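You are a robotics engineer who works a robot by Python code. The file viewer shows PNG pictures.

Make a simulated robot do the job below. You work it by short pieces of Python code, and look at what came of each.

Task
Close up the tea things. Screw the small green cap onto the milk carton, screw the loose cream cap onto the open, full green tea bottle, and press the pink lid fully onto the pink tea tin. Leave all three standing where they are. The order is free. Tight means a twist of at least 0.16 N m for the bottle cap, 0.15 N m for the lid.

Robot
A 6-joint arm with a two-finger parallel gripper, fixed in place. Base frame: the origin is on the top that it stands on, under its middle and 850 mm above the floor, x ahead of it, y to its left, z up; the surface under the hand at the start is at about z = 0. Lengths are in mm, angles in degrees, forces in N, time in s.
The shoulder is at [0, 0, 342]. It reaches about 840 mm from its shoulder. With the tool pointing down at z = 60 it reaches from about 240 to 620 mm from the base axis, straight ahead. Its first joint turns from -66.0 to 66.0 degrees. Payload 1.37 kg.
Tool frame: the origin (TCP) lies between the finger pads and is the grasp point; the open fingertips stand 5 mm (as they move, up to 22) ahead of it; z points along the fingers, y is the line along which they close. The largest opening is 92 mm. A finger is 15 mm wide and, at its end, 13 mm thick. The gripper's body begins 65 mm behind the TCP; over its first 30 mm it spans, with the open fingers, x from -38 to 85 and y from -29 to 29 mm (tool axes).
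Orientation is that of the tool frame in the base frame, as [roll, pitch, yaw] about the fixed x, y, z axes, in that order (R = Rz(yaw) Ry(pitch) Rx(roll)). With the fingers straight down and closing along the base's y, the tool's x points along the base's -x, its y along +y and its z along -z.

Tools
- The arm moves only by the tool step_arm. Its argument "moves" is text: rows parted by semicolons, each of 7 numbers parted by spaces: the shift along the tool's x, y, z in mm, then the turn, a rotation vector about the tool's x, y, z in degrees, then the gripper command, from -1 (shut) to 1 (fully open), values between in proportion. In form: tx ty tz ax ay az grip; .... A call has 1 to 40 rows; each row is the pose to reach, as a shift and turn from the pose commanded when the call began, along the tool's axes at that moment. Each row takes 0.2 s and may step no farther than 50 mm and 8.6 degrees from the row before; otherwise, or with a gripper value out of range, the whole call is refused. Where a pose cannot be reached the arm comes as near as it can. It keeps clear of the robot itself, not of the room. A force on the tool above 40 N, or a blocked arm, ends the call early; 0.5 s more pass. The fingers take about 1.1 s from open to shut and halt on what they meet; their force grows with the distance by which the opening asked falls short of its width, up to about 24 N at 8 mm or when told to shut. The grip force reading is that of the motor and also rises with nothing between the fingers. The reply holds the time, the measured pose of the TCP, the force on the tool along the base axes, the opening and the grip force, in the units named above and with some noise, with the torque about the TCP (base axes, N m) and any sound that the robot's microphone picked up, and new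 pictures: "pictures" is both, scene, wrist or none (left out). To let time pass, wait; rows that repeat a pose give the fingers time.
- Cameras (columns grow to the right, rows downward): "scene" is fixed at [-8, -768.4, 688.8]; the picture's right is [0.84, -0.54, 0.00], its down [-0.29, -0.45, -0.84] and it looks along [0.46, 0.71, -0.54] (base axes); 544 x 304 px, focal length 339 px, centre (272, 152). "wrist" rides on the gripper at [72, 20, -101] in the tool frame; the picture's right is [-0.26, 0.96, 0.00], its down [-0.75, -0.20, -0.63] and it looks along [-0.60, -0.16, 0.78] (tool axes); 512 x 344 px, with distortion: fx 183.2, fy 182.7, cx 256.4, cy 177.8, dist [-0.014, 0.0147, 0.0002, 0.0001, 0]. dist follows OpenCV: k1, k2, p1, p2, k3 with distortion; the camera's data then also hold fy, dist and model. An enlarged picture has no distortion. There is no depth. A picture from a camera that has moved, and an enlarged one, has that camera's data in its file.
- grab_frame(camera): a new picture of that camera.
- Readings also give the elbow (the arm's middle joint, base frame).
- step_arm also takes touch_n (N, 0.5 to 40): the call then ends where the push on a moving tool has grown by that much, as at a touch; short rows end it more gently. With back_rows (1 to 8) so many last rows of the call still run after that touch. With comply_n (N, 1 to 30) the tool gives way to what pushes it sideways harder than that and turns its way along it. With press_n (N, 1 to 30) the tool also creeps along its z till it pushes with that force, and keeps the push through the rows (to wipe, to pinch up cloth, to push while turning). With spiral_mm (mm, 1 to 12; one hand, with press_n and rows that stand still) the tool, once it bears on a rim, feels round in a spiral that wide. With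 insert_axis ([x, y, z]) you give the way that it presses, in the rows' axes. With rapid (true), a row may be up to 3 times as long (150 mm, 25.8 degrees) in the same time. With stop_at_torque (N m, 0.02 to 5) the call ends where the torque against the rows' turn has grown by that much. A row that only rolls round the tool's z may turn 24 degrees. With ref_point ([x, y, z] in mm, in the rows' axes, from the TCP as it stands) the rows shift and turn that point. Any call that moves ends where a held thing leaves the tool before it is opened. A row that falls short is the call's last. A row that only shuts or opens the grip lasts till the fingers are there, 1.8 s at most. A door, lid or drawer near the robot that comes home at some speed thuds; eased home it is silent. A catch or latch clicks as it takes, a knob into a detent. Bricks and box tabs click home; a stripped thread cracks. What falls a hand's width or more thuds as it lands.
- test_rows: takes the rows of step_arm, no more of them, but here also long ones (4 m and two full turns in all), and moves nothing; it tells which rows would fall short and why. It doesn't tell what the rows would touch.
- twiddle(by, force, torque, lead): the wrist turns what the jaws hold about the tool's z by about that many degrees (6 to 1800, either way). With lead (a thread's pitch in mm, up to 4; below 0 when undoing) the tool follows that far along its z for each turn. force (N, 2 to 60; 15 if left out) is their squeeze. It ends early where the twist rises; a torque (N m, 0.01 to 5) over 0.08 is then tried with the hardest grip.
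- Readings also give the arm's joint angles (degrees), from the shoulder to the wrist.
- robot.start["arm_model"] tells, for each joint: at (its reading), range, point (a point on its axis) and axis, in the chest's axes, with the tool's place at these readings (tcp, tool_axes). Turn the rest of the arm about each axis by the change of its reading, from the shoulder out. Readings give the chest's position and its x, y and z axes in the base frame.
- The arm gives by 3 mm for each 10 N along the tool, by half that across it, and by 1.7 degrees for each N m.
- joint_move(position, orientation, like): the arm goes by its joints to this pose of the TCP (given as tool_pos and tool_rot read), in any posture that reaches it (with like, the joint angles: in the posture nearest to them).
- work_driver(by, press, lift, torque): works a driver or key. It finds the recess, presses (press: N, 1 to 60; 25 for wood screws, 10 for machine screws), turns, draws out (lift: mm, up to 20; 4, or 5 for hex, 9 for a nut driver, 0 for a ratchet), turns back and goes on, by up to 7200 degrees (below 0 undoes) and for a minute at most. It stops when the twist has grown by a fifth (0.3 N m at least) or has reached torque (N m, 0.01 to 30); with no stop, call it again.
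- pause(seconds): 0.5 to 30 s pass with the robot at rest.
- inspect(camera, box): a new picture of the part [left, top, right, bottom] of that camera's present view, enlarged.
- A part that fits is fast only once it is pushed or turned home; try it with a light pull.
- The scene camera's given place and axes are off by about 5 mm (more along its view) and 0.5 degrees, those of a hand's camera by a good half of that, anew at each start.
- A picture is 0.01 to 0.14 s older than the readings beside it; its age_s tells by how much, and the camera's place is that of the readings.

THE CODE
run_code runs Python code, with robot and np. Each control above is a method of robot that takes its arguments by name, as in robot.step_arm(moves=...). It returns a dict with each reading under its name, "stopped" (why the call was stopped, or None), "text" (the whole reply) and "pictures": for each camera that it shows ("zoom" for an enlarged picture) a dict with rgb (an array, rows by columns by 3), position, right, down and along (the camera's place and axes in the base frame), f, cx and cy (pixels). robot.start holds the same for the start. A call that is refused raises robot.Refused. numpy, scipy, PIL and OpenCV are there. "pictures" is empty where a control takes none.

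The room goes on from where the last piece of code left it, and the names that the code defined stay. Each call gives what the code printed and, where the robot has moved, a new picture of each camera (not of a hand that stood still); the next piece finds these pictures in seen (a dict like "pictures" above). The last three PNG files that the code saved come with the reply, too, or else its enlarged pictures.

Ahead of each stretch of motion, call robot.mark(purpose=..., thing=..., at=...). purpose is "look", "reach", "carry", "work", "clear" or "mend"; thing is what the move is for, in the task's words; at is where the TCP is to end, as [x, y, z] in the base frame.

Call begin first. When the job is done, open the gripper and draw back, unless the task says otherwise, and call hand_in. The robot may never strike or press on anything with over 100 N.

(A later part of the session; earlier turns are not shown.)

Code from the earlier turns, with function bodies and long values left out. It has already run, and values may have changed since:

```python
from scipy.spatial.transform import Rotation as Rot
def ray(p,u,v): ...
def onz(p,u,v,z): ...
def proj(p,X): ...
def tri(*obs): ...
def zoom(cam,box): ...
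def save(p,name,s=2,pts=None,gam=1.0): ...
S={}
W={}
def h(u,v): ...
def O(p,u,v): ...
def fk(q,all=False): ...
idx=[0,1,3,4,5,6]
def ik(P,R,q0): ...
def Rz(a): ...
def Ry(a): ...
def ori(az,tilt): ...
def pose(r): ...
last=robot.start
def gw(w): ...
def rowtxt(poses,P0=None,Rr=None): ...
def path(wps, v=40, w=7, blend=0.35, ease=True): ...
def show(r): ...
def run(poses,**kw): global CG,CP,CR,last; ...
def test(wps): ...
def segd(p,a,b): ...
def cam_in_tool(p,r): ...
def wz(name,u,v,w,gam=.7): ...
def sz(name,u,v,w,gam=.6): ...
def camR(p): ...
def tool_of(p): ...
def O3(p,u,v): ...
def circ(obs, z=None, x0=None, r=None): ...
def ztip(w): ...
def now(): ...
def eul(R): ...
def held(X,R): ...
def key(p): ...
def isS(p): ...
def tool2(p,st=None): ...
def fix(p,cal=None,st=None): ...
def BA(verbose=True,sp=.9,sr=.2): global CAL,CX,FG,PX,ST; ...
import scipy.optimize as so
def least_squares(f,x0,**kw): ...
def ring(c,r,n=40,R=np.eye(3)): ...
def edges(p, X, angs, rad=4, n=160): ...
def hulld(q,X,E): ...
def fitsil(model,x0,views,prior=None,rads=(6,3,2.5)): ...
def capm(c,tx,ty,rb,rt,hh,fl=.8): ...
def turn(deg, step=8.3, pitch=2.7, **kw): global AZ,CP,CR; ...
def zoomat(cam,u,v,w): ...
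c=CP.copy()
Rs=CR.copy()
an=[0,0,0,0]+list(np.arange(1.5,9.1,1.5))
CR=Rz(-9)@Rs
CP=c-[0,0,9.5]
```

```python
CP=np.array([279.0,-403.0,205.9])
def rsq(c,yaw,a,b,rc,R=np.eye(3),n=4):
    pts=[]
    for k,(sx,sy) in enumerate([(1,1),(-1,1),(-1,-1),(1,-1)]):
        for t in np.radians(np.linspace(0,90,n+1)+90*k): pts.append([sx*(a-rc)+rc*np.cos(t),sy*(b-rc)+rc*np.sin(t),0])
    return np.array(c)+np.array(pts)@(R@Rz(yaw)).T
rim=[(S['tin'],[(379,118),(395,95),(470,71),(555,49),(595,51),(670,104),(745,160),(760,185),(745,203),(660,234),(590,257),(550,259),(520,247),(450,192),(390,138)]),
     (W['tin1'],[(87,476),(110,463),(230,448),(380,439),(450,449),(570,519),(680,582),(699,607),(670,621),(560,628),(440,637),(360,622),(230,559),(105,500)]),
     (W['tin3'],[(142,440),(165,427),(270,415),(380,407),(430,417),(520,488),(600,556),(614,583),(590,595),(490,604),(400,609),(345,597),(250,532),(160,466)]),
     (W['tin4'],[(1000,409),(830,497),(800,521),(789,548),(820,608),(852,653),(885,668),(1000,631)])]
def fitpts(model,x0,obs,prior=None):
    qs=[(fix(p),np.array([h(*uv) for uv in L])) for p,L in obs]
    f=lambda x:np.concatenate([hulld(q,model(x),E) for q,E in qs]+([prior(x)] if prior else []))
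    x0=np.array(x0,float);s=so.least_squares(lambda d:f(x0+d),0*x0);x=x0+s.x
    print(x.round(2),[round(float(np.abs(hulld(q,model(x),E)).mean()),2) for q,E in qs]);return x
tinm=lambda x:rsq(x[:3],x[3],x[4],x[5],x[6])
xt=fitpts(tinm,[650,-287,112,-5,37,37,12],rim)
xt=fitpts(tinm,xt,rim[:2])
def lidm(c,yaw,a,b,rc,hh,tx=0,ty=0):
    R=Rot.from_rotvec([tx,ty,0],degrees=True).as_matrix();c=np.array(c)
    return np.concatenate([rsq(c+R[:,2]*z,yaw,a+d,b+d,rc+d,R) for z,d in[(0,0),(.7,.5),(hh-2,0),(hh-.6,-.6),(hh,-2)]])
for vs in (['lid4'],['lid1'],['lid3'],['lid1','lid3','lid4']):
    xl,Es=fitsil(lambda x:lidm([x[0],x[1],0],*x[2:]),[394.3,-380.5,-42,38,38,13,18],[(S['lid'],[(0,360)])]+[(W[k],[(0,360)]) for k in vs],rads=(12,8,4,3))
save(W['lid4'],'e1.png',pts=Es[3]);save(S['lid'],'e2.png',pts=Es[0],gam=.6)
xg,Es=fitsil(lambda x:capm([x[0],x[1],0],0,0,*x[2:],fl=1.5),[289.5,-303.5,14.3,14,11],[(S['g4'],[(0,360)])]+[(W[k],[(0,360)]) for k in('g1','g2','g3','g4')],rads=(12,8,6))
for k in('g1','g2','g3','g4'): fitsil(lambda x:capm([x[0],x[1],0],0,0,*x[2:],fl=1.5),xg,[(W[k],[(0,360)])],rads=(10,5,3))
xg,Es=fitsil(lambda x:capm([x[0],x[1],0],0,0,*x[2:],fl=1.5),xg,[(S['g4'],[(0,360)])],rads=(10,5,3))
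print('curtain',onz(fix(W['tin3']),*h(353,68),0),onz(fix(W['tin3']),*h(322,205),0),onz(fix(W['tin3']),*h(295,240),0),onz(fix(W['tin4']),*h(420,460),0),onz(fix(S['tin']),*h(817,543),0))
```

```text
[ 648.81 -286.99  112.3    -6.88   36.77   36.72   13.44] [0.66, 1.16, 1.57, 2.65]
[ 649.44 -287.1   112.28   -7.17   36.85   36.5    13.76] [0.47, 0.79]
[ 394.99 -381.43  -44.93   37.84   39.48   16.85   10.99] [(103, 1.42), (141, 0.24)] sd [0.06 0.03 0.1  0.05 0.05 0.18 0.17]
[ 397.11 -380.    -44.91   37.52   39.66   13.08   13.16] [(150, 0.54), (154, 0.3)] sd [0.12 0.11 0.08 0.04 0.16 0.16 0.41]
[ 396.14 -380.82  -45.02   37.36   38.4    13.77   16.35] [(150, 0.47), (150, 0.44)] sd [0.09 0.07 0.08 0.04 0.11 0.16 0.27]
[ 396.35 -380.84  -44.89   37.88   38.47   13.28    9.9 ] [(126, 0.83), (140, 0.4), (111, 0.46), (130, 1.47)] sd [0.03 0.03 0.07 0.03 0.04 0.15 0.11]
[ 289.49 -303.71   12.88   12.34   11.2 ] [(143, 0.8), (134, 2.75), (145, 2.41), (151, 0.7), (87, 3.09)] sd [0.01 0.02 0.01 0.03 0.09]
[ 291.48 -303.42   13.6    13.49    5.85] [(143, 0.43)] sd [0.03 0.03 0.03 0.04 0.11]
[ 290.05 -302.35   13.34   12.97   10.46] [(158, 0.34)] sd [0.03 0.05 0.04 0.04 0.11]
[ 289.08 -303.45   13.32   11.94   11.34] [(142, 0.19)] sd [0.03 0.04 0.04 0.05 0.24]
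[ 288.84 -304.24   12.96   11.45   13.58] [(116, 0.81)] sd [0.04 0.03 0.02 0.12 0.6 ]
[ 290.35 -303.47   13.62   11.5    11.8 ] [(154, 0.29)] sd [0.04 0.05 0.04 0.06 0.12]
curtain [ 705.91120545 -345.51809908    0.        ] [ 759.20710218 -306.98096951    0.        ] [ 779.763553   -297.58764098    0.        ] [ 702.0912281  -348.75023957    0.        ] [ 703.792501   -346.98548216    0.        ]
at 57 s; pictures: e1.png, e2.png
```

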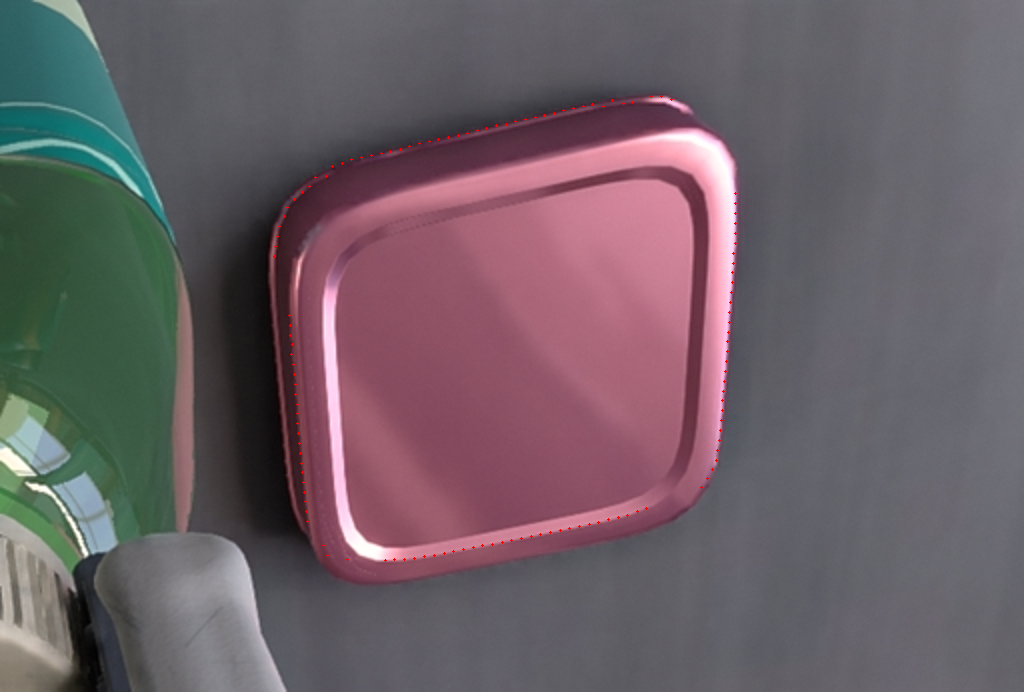

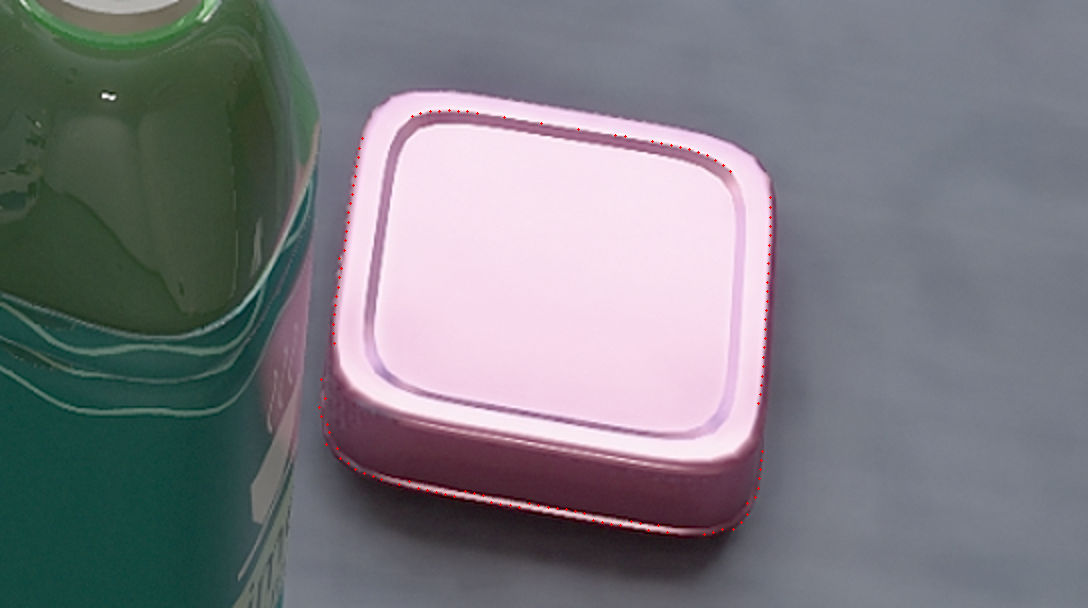

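```python
lo=[(S['lid'],[(420,91),(560,110),(700,133),(755,155),(775,190),(770,350),(757,490),(738,528),(700,537),(530,510),(370,481),(330,455),(321,420),(340,260),(365,125),(388,98)]),
    (W['lid4'],[(500,123),(650,96),(738,165),(730,330),(715,480),(670,522),(520,560),(370,585),(322,565),(290,500),(270,260),(290,197),(350,161)]),
    (W['lid1'],[(370,40),(560,135),(750,258),(785,335),(730,490),(665,630),(620,640),(450,565),(295,488),(252,420),(285,220),(335,60)])]
xl=fitpts(lambda x:lidm([x[0],x[1],0],*x[2:]),[395,-381,-45,38,38,13,18],lo)
for o in lo: fitpts(lambda x:lidm([x[0],x[1],0],x[2],x[3],x[3],xl[5],x[4]),[395,-381,-45,38,18],[o])
TIN=np.array([649.2,-287.1,112.3]);BOT=np.array([282,-404,203.])
for tilt in (24,26,28,30,33):
    R=ori(-7,tilt);q,e=ik(TIN+[0,0,-8]-R[:,2]*4,R,[24,70,0,40,0,30,0]);q2,e2=ik(TIN+[0,0,60]-R[:,2]*4,R,q)
    R=ori(-45,tilt);P=np.array([395,-381,10])-R[:,2]*4;q3,e3=ik(P,R,[44,60,0,80,0,10,0]);pts=fk(q3,True)[2]
    print(tilt,q,e,e2,'| lid',q3,e3,'wrist',pts[5].round(),round(np.linalg.norm((pts[5]-BOT)[:2])),'forearm',round(segd(BOT,pts[4],pts[5])),'cam',(P+R@[80,22,-111]).round())
```

```text
[ 394.97 -381.99  -44.85   37.87   37.61   12.97   18.33] [0.67, 1.44, 1.19]
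[ 395.52 -381.74  -44.93   38.03   17.42] [0.55]
[ 393.92 -382.06  -44.84   37.6    19.02] [0.56]
[ 395.57 -381.78  -45.07   37.64   18.45] [0.28]
24 [ 26.   82.7   0.   28.4  10.5  46.6 -24.7] 0.0 0.0 | lid [43.8 68.4  0.  91.9  6.7 -4.3 -5.5] 0.0 wrist [ 338. -324.  191.] 98 forearm 98 cam [ 326. -281.   83.]
26 [ 26.2  80.4   0.   34.2  12.6  41.4 -26.8] 0.0 0.0 | lid [43.8 68.4  0.  93.3  4.1 -7.7 -2.9] 0.0 wrist [ 333. -320.  188.] 99 forearm 100 cam [ 324. -279.   78.]
28 [ 26.3  78.8   0.   38.7  15.   36.9 -29.3] 0.0 0.0 | lid [ 43.8  68.5   0.   94.6   3.1 -11.1  -1.9] 0.0 wrist [ 329. -315.  184.] 100 forearm 101 cam [ 322. -277.   74.]
30 [ 26.5  77.5   0.   42.4  18.   32.8 -32.3] 0.0 0.0 | lid [ 43.7  68.6   0.   95.8   2.6 -14.4  -1.4] 0.0 wrist [ 325. -311.  181.] 103 forearm 104 cam [ 321. -276.   70.]
33 [ 26.8  76.    0.   47.2  23.7  27.4 -38.1] 0.0 0.0 | lid [ 43.7  68.9   0.   97.6   2.1 -19.5  -0.9] 0.0 wrist [ 319. -304.  176.] 106 forearm 108 cam [ 319. -274.   63.]
at 57 s; pictures: none, as the robot has not moved
```

```python
TL=28;Rl=ori(-135,TL);LID=np.array([395.1,-381.8,0]);Pl=LID+[0,0,11]-Rl[:,2]*6.7
wps=[(CP+[0,0,48],ori(-58,2),gw(60)),(np.array([385,-375,250]),ori(-95,14),1),(Pl+[0,0,70],Rl,1),(Pl+[0,0,8],Rl,1)]
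ps=path(wps,v=32,w=7.5)+[(Pl+[0,0,2],Rl,1),(Pl,Rl,1)]
def chk(ps,q=None):
    q=last['joint angles'] if q is None else q
    for P,R,g in ps:
        q,e=ik(P,R,q);print(P.round(),'cam',(P+R@[80,22,-111]).round(),q[idx],e)
    return q
q=chk(ps);test(ps)
Rt=ori(-7,TL);HB=Rl.T@(LID-Pl)
w2=[(Pl+[0,0,40],Rl,-1),(np.array([520,-320,150]),ori(-80,TL),-1),(held(TIN+[-10,0,40],Rt),ori(-12,TL),-1),(held(TIN+[0,0,-18],Rt),Rt,-1)]
test(wps+[(Pl,Rl,1)]+w2)
```

```text
[ 279. -403.  219.] cam [ 248. -325.  329.] [55.3 42.4 91.5 -0.  45.6 -1.8] 0.0
[ 279. -403.  242.] cam [ 252. -322.  351.] [55.2 39.8 91.3 -0.1 47.4  1.3] 0.0
[ 292. -400.  253.] cam [ 273. -312.  359.] [53.4 38.6 91.1 -1.3 47.  10. ] 0.0
[ 313. -394.  253.] cam [ 303. -301.  355.] [50.5 39.  90.6 -3.8 45.3 21.7] 0.0
[ 333. -389.  252.] cam [ 334. -291.  350.] [47.6 39.6 89.7 -6.9 44.3 33.8] 0.0
[ 353. -383.  251.] cam [ 366. -283.  345.] [ 44.7  40.6  88.1 -10.4  44.1  46.3] 0.0
[ 370. -379.  244.] cam [ 394. -277.  335.] [ 42.1  42.2  86.8 -14.3  43.7  58.7] 0.0
[ 381. -377.  230.] cam [ 419. -275.  316.] [ 40.   44.7  85.4 -18.9  43.7  71.2] 0.0
[ 388. -376.  208.] cam [ 439. -277.  289.] [ 38.3  48.2  83.7 -23.9  44.4  83.5] 0.0
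[ 390. -377.  179.] cam [ 455. -281.  256.] [ 37.1  52.4  81.9 -28.3  45.2  95.1] 0.0
[ 393. -378.  151.] cam [ 470. -288.  222.] [ 36.1  57.1  79.  -31.7  46.9 105.6] 0.0
[ 395. -379.  122.] cam [ 484. -296.  188.] [ 35.2  62.1  75.  -33.8  49.6 114.9] 0.0
[ 397. -379.   93.] cam [ 497. -306.  154.] [ 34.5  67.5  69.7 -34.7  53.1 122.8] 0.0
[ 397. -380.   62.] cam [ 500. -308.  122.] [ 34.3  71.9  66.8 -35.4  52.7 125.4] 0.0
[ 397. -380.   38.] cam [ 500. -308.   98.] [ 34.3  75.1  64.8 -36.   51.7 126.3] 0.0
[ 397. -380.   25.] cam [ 500. -308.   85.] [ 34.3  76.9  63.5 -36.2  51.3 126.7] 0.0
[ 397. -380.   19.] cam [ 500. -308.   79.] [ 34.3  77.7  62.9 -36.3  51.2 126.8] 0.0
[ 397. -380.   17.] cam [ 500. -308.   77.] [ 34.3  78.   62.7 -36.3  51.1 126.9] 0.0
every row is in reach
every row is in reach
at 57 s; pictures: scene, wrist
```

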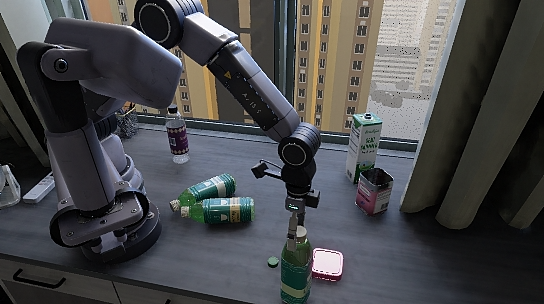

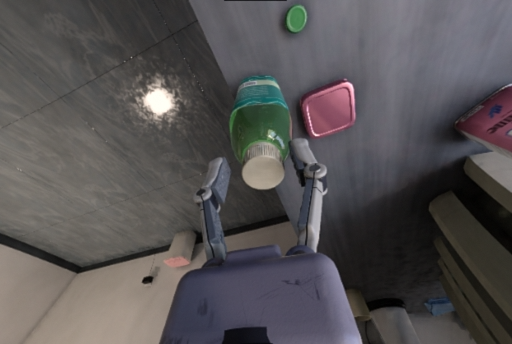

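```python
robot.mark(purpose='reach',thing='pink lid',at=Pl.round(1).tolist())
r=run(ps);print(Pl,now()[0],eul(Rl))
p=wz('l5',258,175,190);s=sz('l5',327,255,100)
for q,n in((p,'wl5'),(s,'sl5')): save(q,n+'.png',gam=.7,pts=proj(fix(q),lidm(LID,-45,37.8,37.8,13,18.3)))
```

```text
clock: 60.7
tool_pos: [399.2, -380.3, 17.4]
tool_rot: [179.7, 27.8, 44.9]
force: [0.3, 0.4, 0.3]
moment: [-0.02, 0.03, 0.02]
grip_width: 91.5
gripper_force: 0.0
joint angles: [34.3, 77.9, 0.0, 62.8, -36.5, 50.7, 126.9]
elbow: [291.7, -201.5, 386.4]
joints allow a turn about the tool's z of: [40.0, -300.0]
chest position: [-1.2, 0.2, 342.8]
chest axes: [[1.0, 0.0, 0.0], [0.0, 1.0, 0.0], [0.0, 0.0, 1.0]]
[ 397.32417572 -379.57582428   16.91574887] [ 398.28024372 -378.66899397   17.25530445] [180.  28.  45.]
at 61 s; pictures: scene, wrist, wl5.png, sl5.png
```

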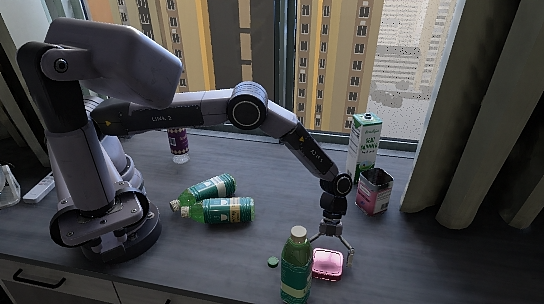

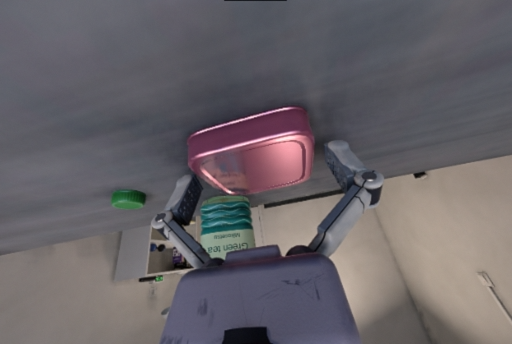

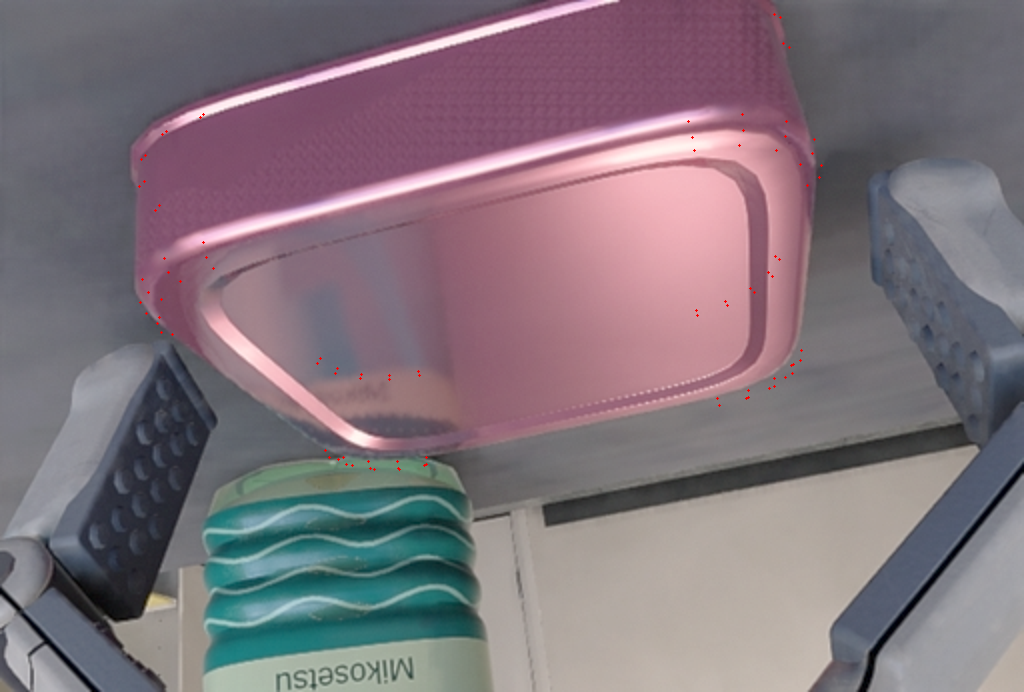

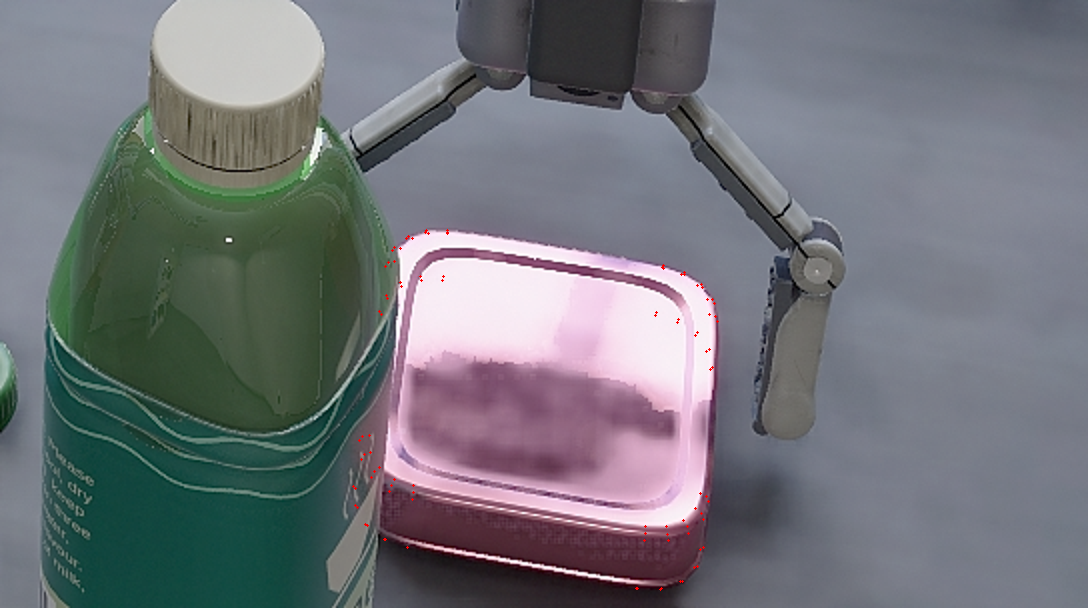

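```python
wz('g5',128,200,60)
r=run([(CP,CR,-1)])
p=wz('l6',254,152,170)
```

```text
clock: 61.9
tool_pos: [399.3, -380.1, 17.4]
tool_rot: [179.6, 27.8, 45.0]
force: [0.4, 0.5, -0.1]
mean force: [-0.17, 0.16, 0.17]
moment: [-0.01, -0.01, 0.01]
grip_width: 81.5
gripper_force: 23.5
joint angles: [34.3, 77.9, 0.0, 62.9, -36.5, 50.7, 127.0]
elbow: [291.7, -201.5, 386.4]
joints allow a turn about the tool's z of: [40.0, -300.0]
chest position: [-1.2, 0.2, 342.8]
chest axes: [[1.0, 0.0, 0.0], [0.0, 1.0, 0.0], [0.0, 0.0, 1.0]]
at 62 s; pictures: scene, wrist, wg5.png, wl6.png
```

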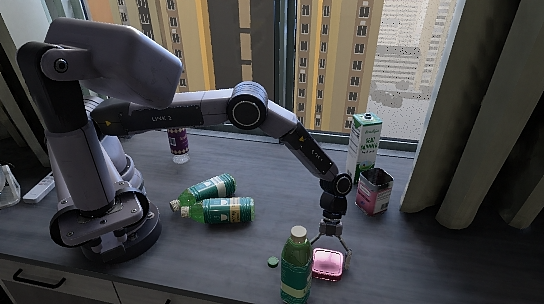

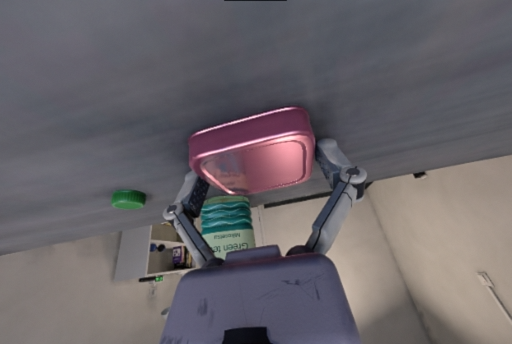

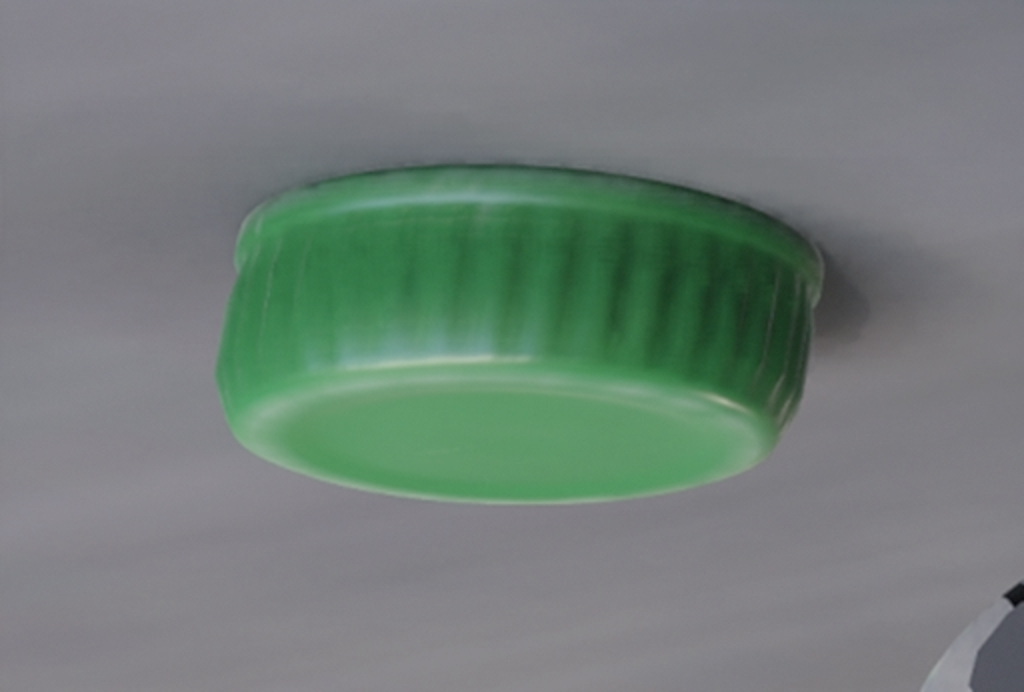

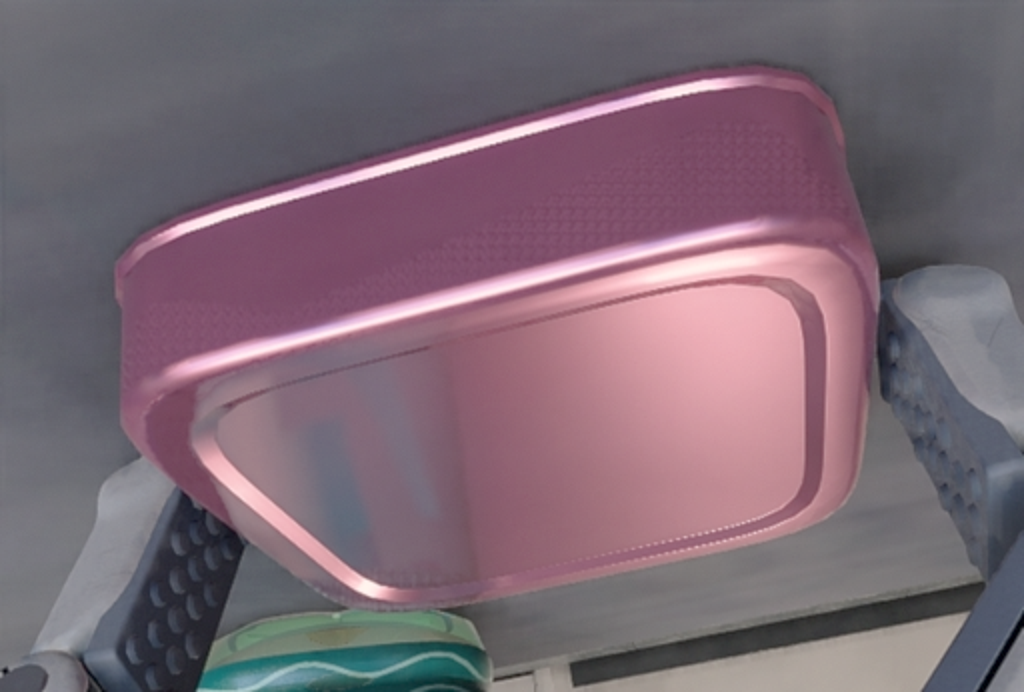

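```python
s=sz('l6',340,258,60)
L6=[(200,207),(450,137),(700,71),(760,66),(805,75),(832,103),(878,280),(870,390),(858,490),(825,522),(640,568),(450,607),(380,612),(320,594),(230,528),(140,455),(121,415),(115,268),(145,234)]
x=fitpts(lambda x:lidm(x[:3],x[3],37.8,37.8,13,x[4]),[395,-381,0,-45,18],[(W['l6'],L6)])
P,R=tool2(W['l6']);print(R.T@(x[:3]-P),eul(R))
x=fitpts(lambda x:lidm(x[:3],x[3],37.8,37.8,13,*x[4:]),[395,-381,0,-45,18,0,0],[(W['l6'],L6)]);print(R.T@(x[:3]-P))
P,R=pose(last);print(R.T@(LID-P),HB)
```

```text
[ 395.77 -381.22   -1.35  -44.7    18.57] [0.7]
[ 5.36302849  0.02745074 18.17221608] [179.81  27.75  44.99]
[ 3.9572e+02 -3.8124e+02 -1.6000e+00 -4.4750e+01  1.8890e+01  2.7000e-01
 -1.6000e-01] [0.7]
[5.43271745e+00 5.58393034e-03 1.84209745e+01]
[ 4.42471763 -1.88876106 17.32467765] [ 5.16418719e+00 -4.31173830e-16  1.64124235e+01]
at 62 s; pictures: sl6.png
```

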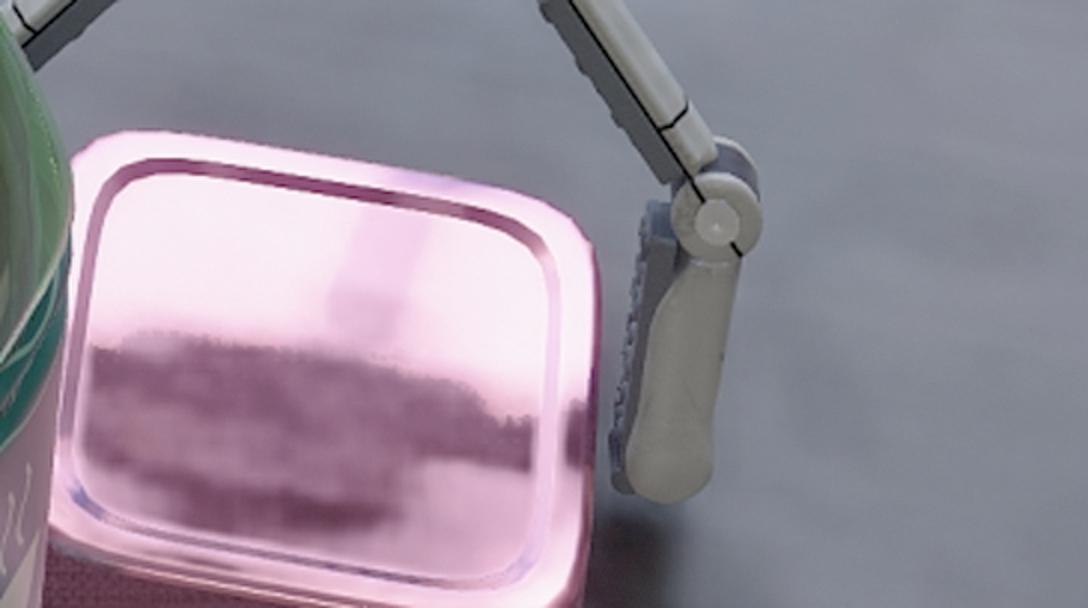

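```python
HB=np.array([5.3,0,17.8]);Rt=ori(-7.2,TL)
robot.mark(purpose='carry',thing='pink lid onto the pink tea tin',at=held(TIN+[0,0,-16],Rt).round(1).tolist())
P0=CP.copy();pre=[(P0+[0,0,z],CR,-1) for z in(2,7)]
CP=P0+[0,0,7]
ps=pre+path([(P0+[0,0,55],ori(-130,TL),-1),(np.array([510,-325,165]),ori(-80,TL),-1),(held(TIN+[-8,0,42],Rt),ori(-14,TL),-1),(held(TIN+[0,0,14],Rt),Rt,-1)],v=32,w=7.5)
CP=P0
r=run(ps);print(CP,eul(CR),now()[0])
p=wz('l7',254,152,170);wz('t7',245,110,230);sz('t7',375,180,80)
```

```text
clock: 66.7
tool_pos: [647.4, -286.0, 145.1]
tool_rot: [179.9, 28.0, 172.9]
force: [0.7, -1.1, 0.4]
moment: [0.03, 0.02, 0.0]
grip_width: 81.5
gripper_force: 23.7
joint angles: [26.4, 74.3, 0.0, 41.2, 14.6, 38.7, -28.7]
elbow: [315.1, -155.7, 412.5]
joints allow a turn about the tool's z of: [200.0, -140.0]
chest position: [-1.2, 0.2, 342.8]
chest axes: [[1.0, 0.0, 0.0], [0.0, 1.0, 0.0], [0.0, 0.0, 1.0]]
[ 645.55202244 -286.63915326  144.50466644] [-180.    28.   172.8] [ 646.33750829 -287.63929586  144.55114378]
at 67 s; pictures: scene, wrist, wl7.png, wt7.png, st7.png
```

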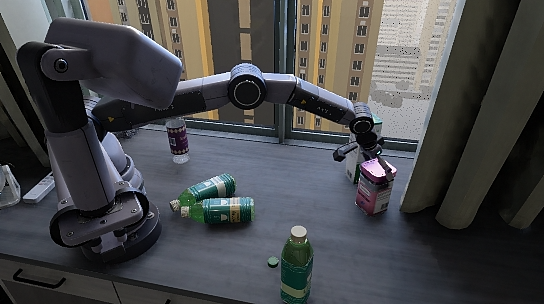

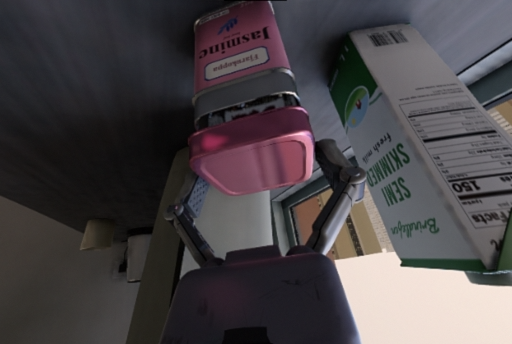

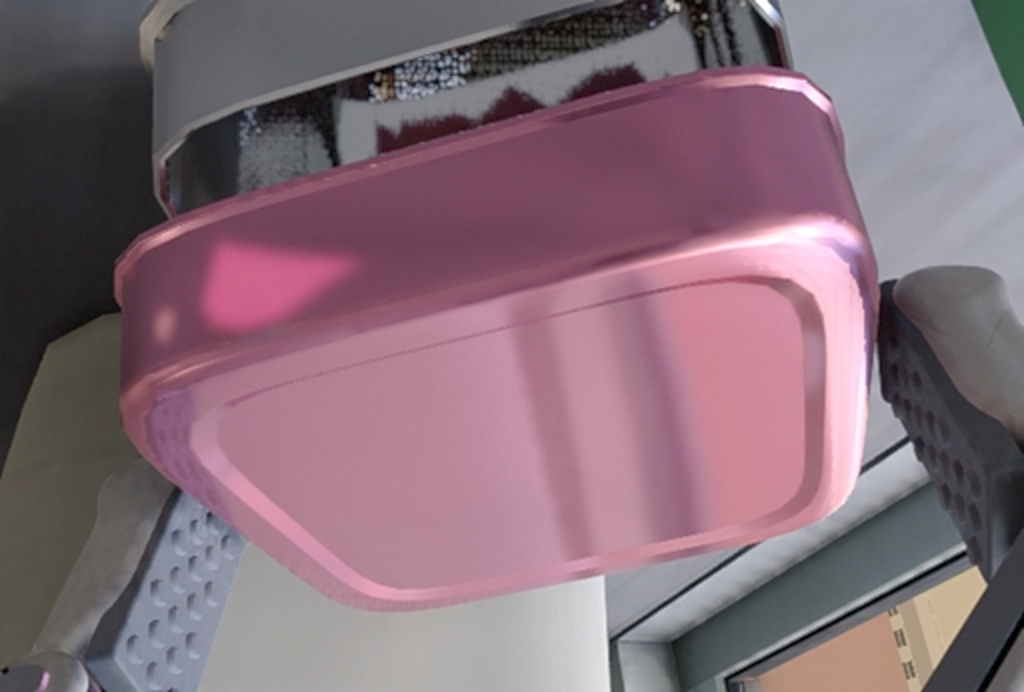

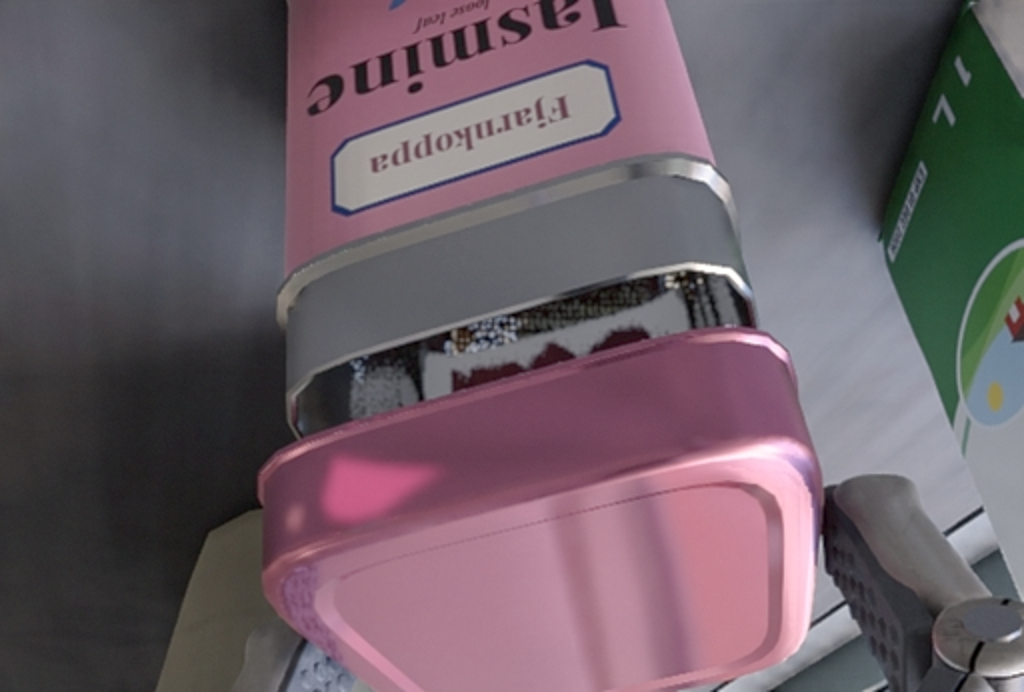

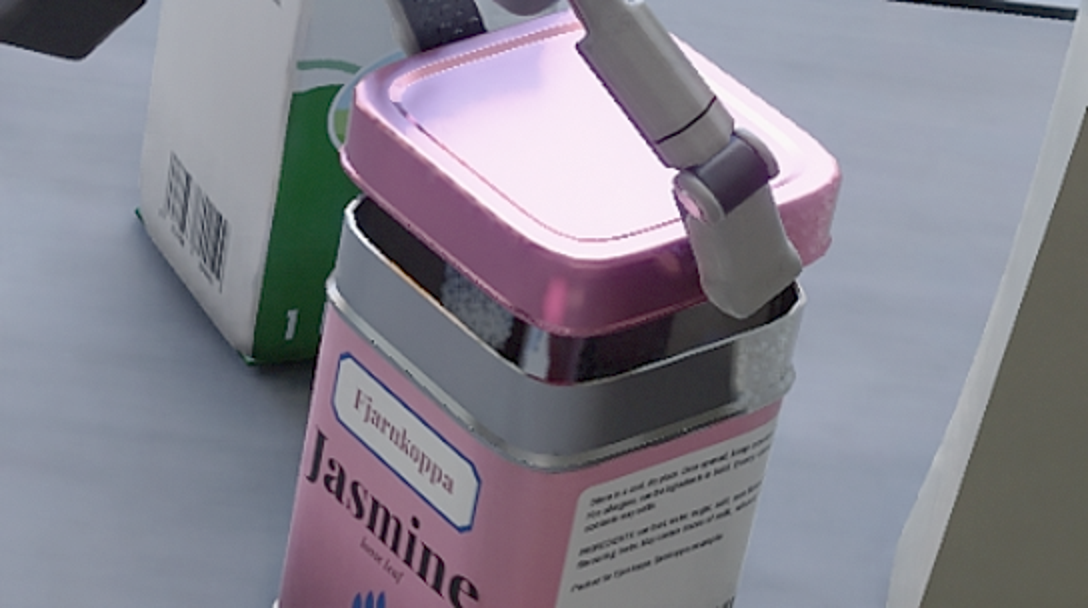

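```python
tW=(W['t7'],[(285,402),(295,385),(312,371),(348,358),(500,311),(660,265),(690,261),(725,266),(748,285),(755,310),(288,425)])
lS=(S['t7'],[(342,150),(352,95),(365,72),(450,43),(560,12),(780,110),(835,155),(843,185),(830,245),(805,268),(680,310),(600,336),(565,338),(530,326),(430,245),(350,178)])
lW=(W['l7'],[(200,208),(450,137),(700,69),(765,66),(805,75),(832,103),(878,280),(870,390),(858,490),(825,522),(640,568),(450,606),(380,612),(320,594),(230,528),(140,455),(121,415),(114,268),(145,234)])
print('tin wrist');a=fitpts(lambda x:rsq(x[:3],x[3],36.7,36.7,13.4),[*TIN,-7],[tW])
print('tin both');a=fitpts(lambda x:rsq(x[:3],x[3],x[4],x[4],x[5]),[*TIN,-7,36.7,13.4],[tW,rim[0]])
print('tin scene');a2=fitpts(lambda x:rsq([x[0],x[1],a[2]],x[2],x[3],x[3],13.4),[*TIN[:2],-7,36.7],[rim[0]])
print('lid wrist');b=fitpts(lambda x:lidm(x[:3],x[3],37.8,37.8,13,18.5),[*(TIN+[0,0,14]),-7],[lW])
print('lid both');b=fitpts(lambda x:lidm(x[:3],x[3],x[4],x[4],x[5],x[6]),[*(TIN+[0,0,14]),-7,37.8,13,18.5],[lW,lS])
print('lid scene');b2=fitpts(lambda x:lidm([x[0],x[1],b[2]],x[2],x[3],x[3],13,18.3),[*TIN[:2],-7,37.8],[lS])
print('lid tilt');fitpts(lambda x:lidm(x[:3],x[3],x[4],x[4],*x[5:]),[*b,0,0],[lW,lS])
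print('offset lid-tin',(b[:4]-a[:4]).round(2))
```

```text
tin wrist
[ 652.09 -288.33  110.79   -6.37] [0.41]
tin both
[ 649.5  -287.55  112.82   -6.57   36.04   13.07] [0.73, 1.3]
tin scene
[ 648.72 -287.19   -7.54   36.73] [0.38]
lid wrist
[ 649.85 -287.97  126.1    -6.61] [0.71]
lid both
[ 648.81 -287.63  126.62   -6.61   37.45   12.75   18.6 ] [0.83, 1.12]
lid scene
[ 648.59 -287.34   -7.06   37.97] [0.47]
lid tilt
[ 6.4876e+02 -2.8761e+02  1.2635e+02 -6.6600e+00  3.7310e+01  1.2330e+01
  1.9090e+01  2.0000e-02  3.9000e-01] [0.81, 1.08]
offset lid-tin [-0.7  -0.09 13.8  -0.04]
at 67 s; pictures: none, as the robot has not moved
```

```python
P0=CP+[.6,.05,0];Rs=CR.copy()
zs=[-4,-8,-10.5]+list(np.arange(-12,-34,-1.2))
r=run([(P0+[0,0,z],Rs,-1) for z in zs],touch_n=3)
P,R=pose(r);print('lid bottom below rim',(145.1-P[2])-13.8)
wz('t8',245,110,230);sz('t8',375,180,80)
```

```text
clock: 71.3
tool_pos: [648.0, -286.4, 116.8]
tool_rot: [180.0, 28.2, 172.8]
force: [0.3, -0.3, 0.5]
moment: [0.03, 0.07, 0.0]
grip_width: 81.5
gripper_force: 23.3
joint angles: [26.3, 77.6, 0.0, 39.7, 15.0, 37.0, -29.1]
elbow: [319.6, -160.2, 389.4]
joints allow a turn about the tool's z of: [200.0, -140.0]
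chest position: [-1.2, 0.2, 342.8]
chest axes: [[1.0, 0.0, 0.0], [0.0, 1.0, 0.0], [0.0, 0.0, 1.0]]
stopped in row 21: the force on the tool changed by as much as was asked; the commanded pose now lies on the row's line, as far along as the tool got
lid bottom below rim 14.499999999999996
at 71 s; pictures: scene, wrist, wt8.png, st8.png
```

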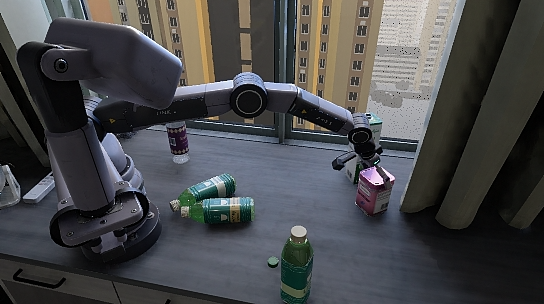

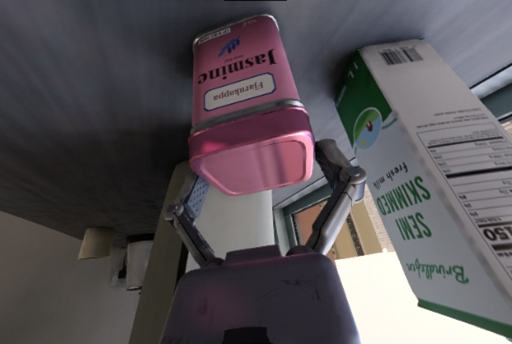

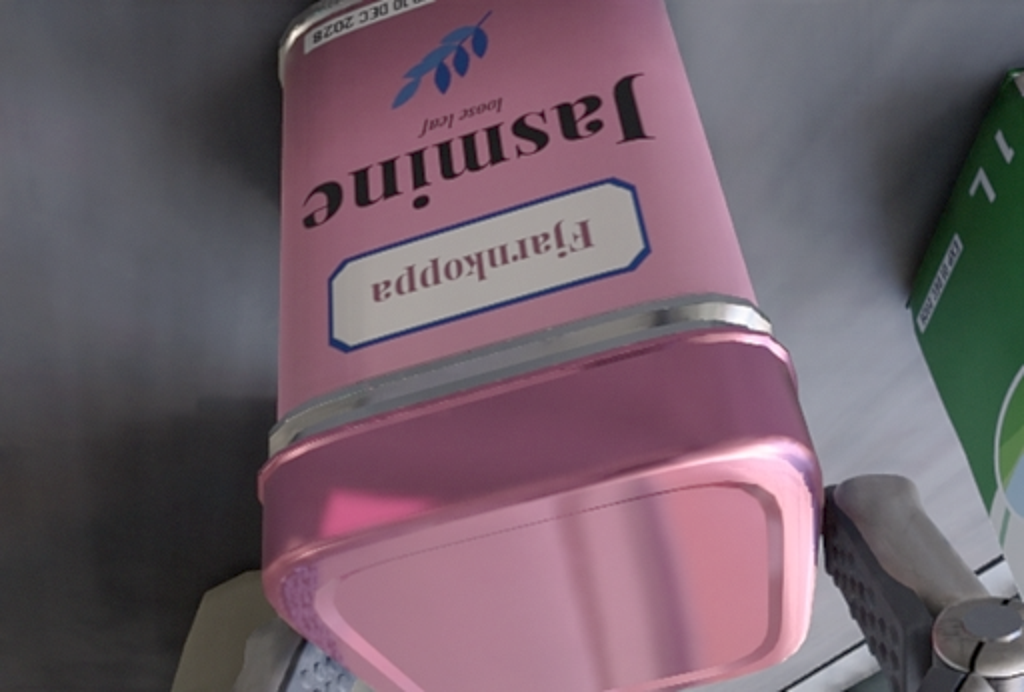

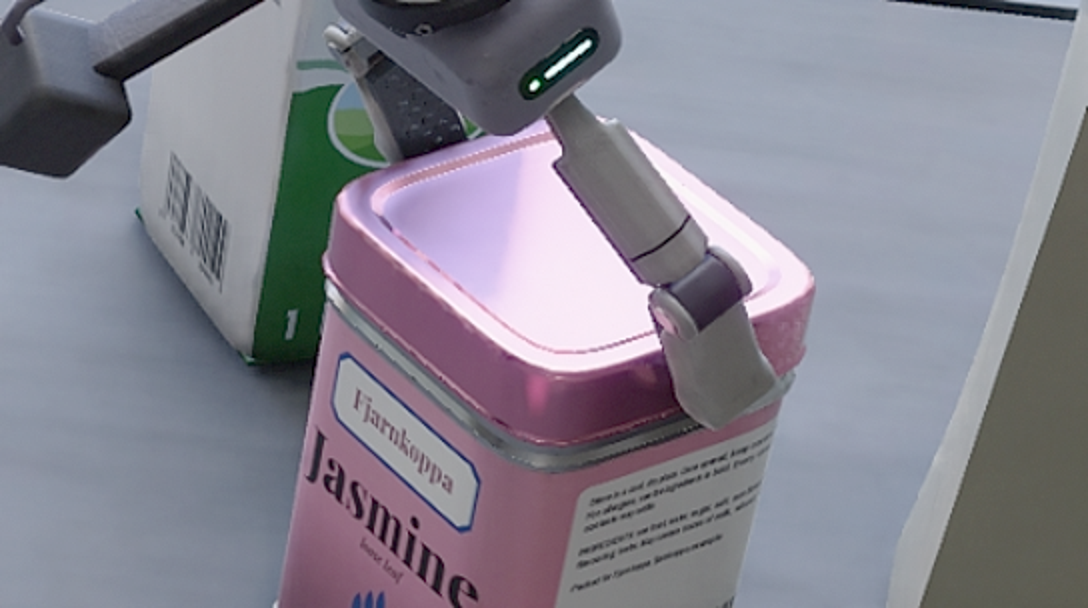

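```python
CR=Rs.copy();CP=P0+[0,0,-28.3];Pt=CP.copy()
robot.mark(purpose='work',thing='press the pink lid home on the pink tea tin',at=(CP-[0,0,3]).round(1).tolist())
r=run([(CP,CR,-1)]*7,press_n=25,insert_axis=(CR.T@[0,0,-1]).round(4).tolist())
wz('t9',245,110,230);sz('t9',375,180,80)
```

```text
clock: 73.2
tool_pos: [649.6, -287.1, 102.1]
tool_rot: [-180.0, 28.9, 172.9]
force: [-0.5, 2.1, 13.9]
mean force: [-1.38, 2.76, 13.26]
moment: [0.1, -0.11, 0.01]
grip_width: 81.5
gripper_force: 23.7
joint angles: [26.3, 79.5, 0.0, 38.7, 15.8, 35.4, -29.9]
elbow: [322.3, -157.6, 382.4]
joints allow a turn about the tool's z of: [200.0, -140.0]
chest position: [-1.2, 0.2, 342.8]
chest axes: [[1.0, 0.0, 0.0002], [0.0, 1.0, -0.0001], [-0.0002, 0.0001, 1.0]]
heard: snap
at 73 s; pictures: scene, wrist, wt9.png, st9.png
```

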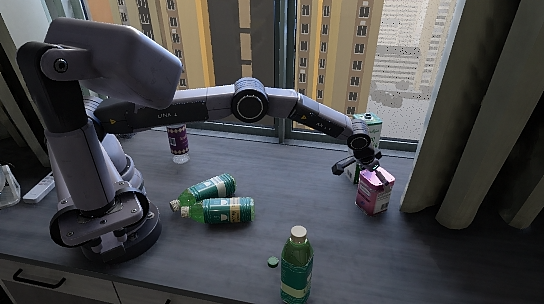

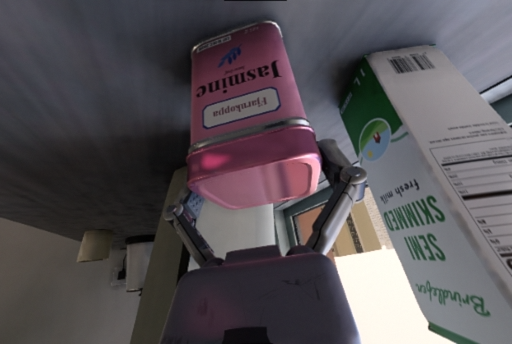

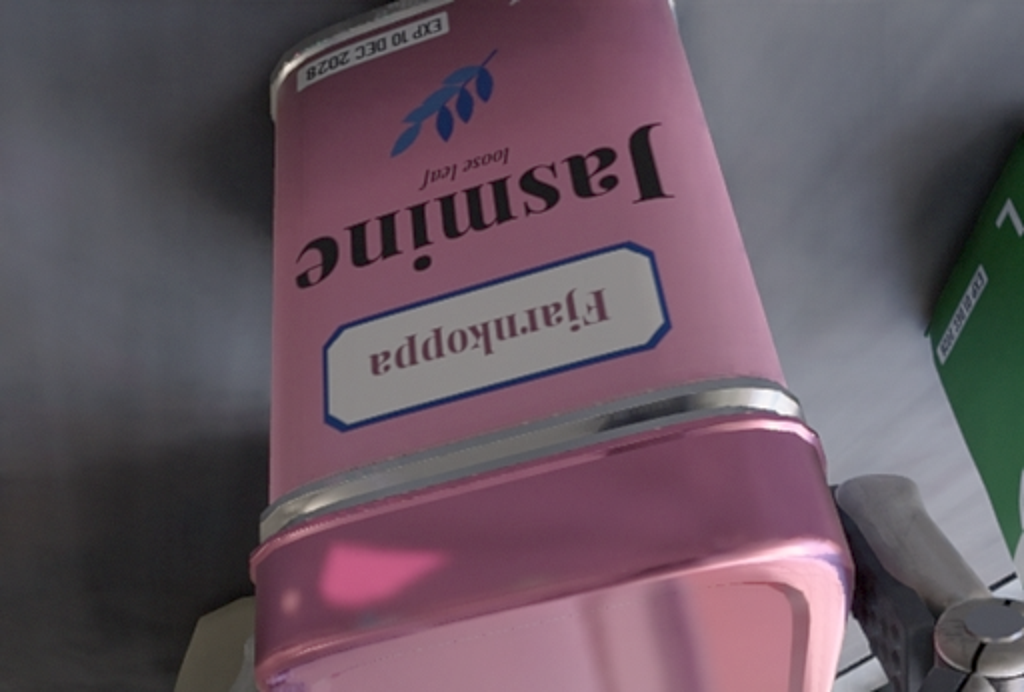

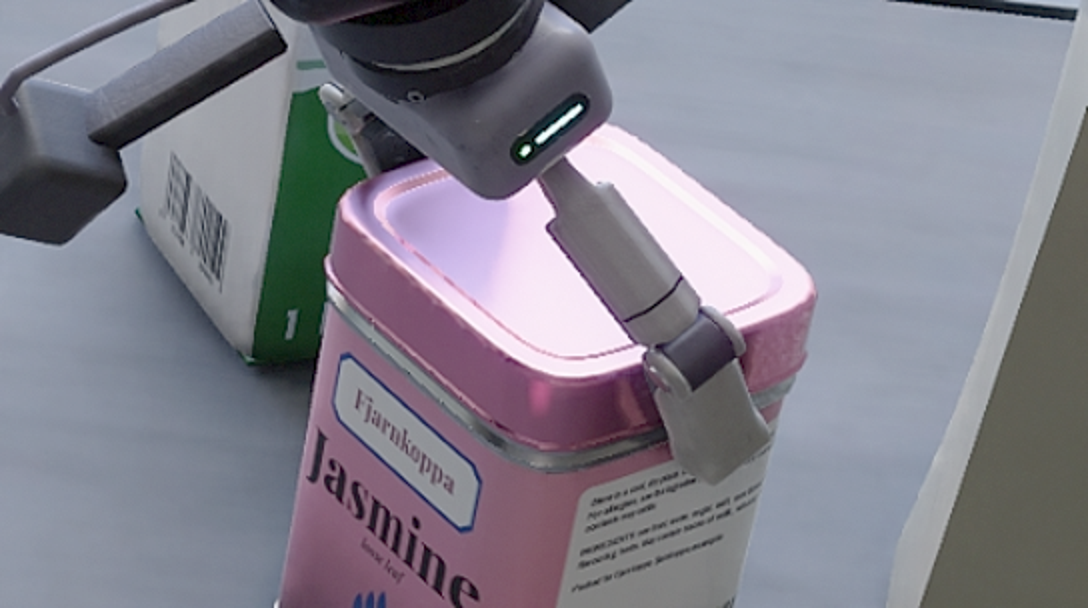

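```python
sz('t9a',367,190,34);sz('t9b',385,188,34);wz('t9c',250,135,150)
for k in('t7','t8','t9'):
    x,Es=fitsil(lambda x:lidm(x[:3],x[3],37.8,37.8,13,18.4),[648.9,-287.4,{'t7':126.6,'t8':98.4,'t9':97}[k],-7],[(S[k],[(-50,30),(80,250)])],prior=lambda x:np.array([(x[1]+287.4)*30]),rads=(2.5,2,1.5))
```

```text
[ 648.06 -287.4   126.93   -5.41] [(55, 0.42)] sd [0.11 0.02 0.11 0.28]
[ 648.24 -287.4    99.71   -6.49] [(57, 0.35)] sd [0.14 0.02 0.15 0.29]
[ 649.32 -287.4    97.91   -6.46] [(60, 0.33)] sd [0.13 0.02 0.13 0.28]
at 73 s; pictures: st9a.png, st9b.png, wt9c.png
```

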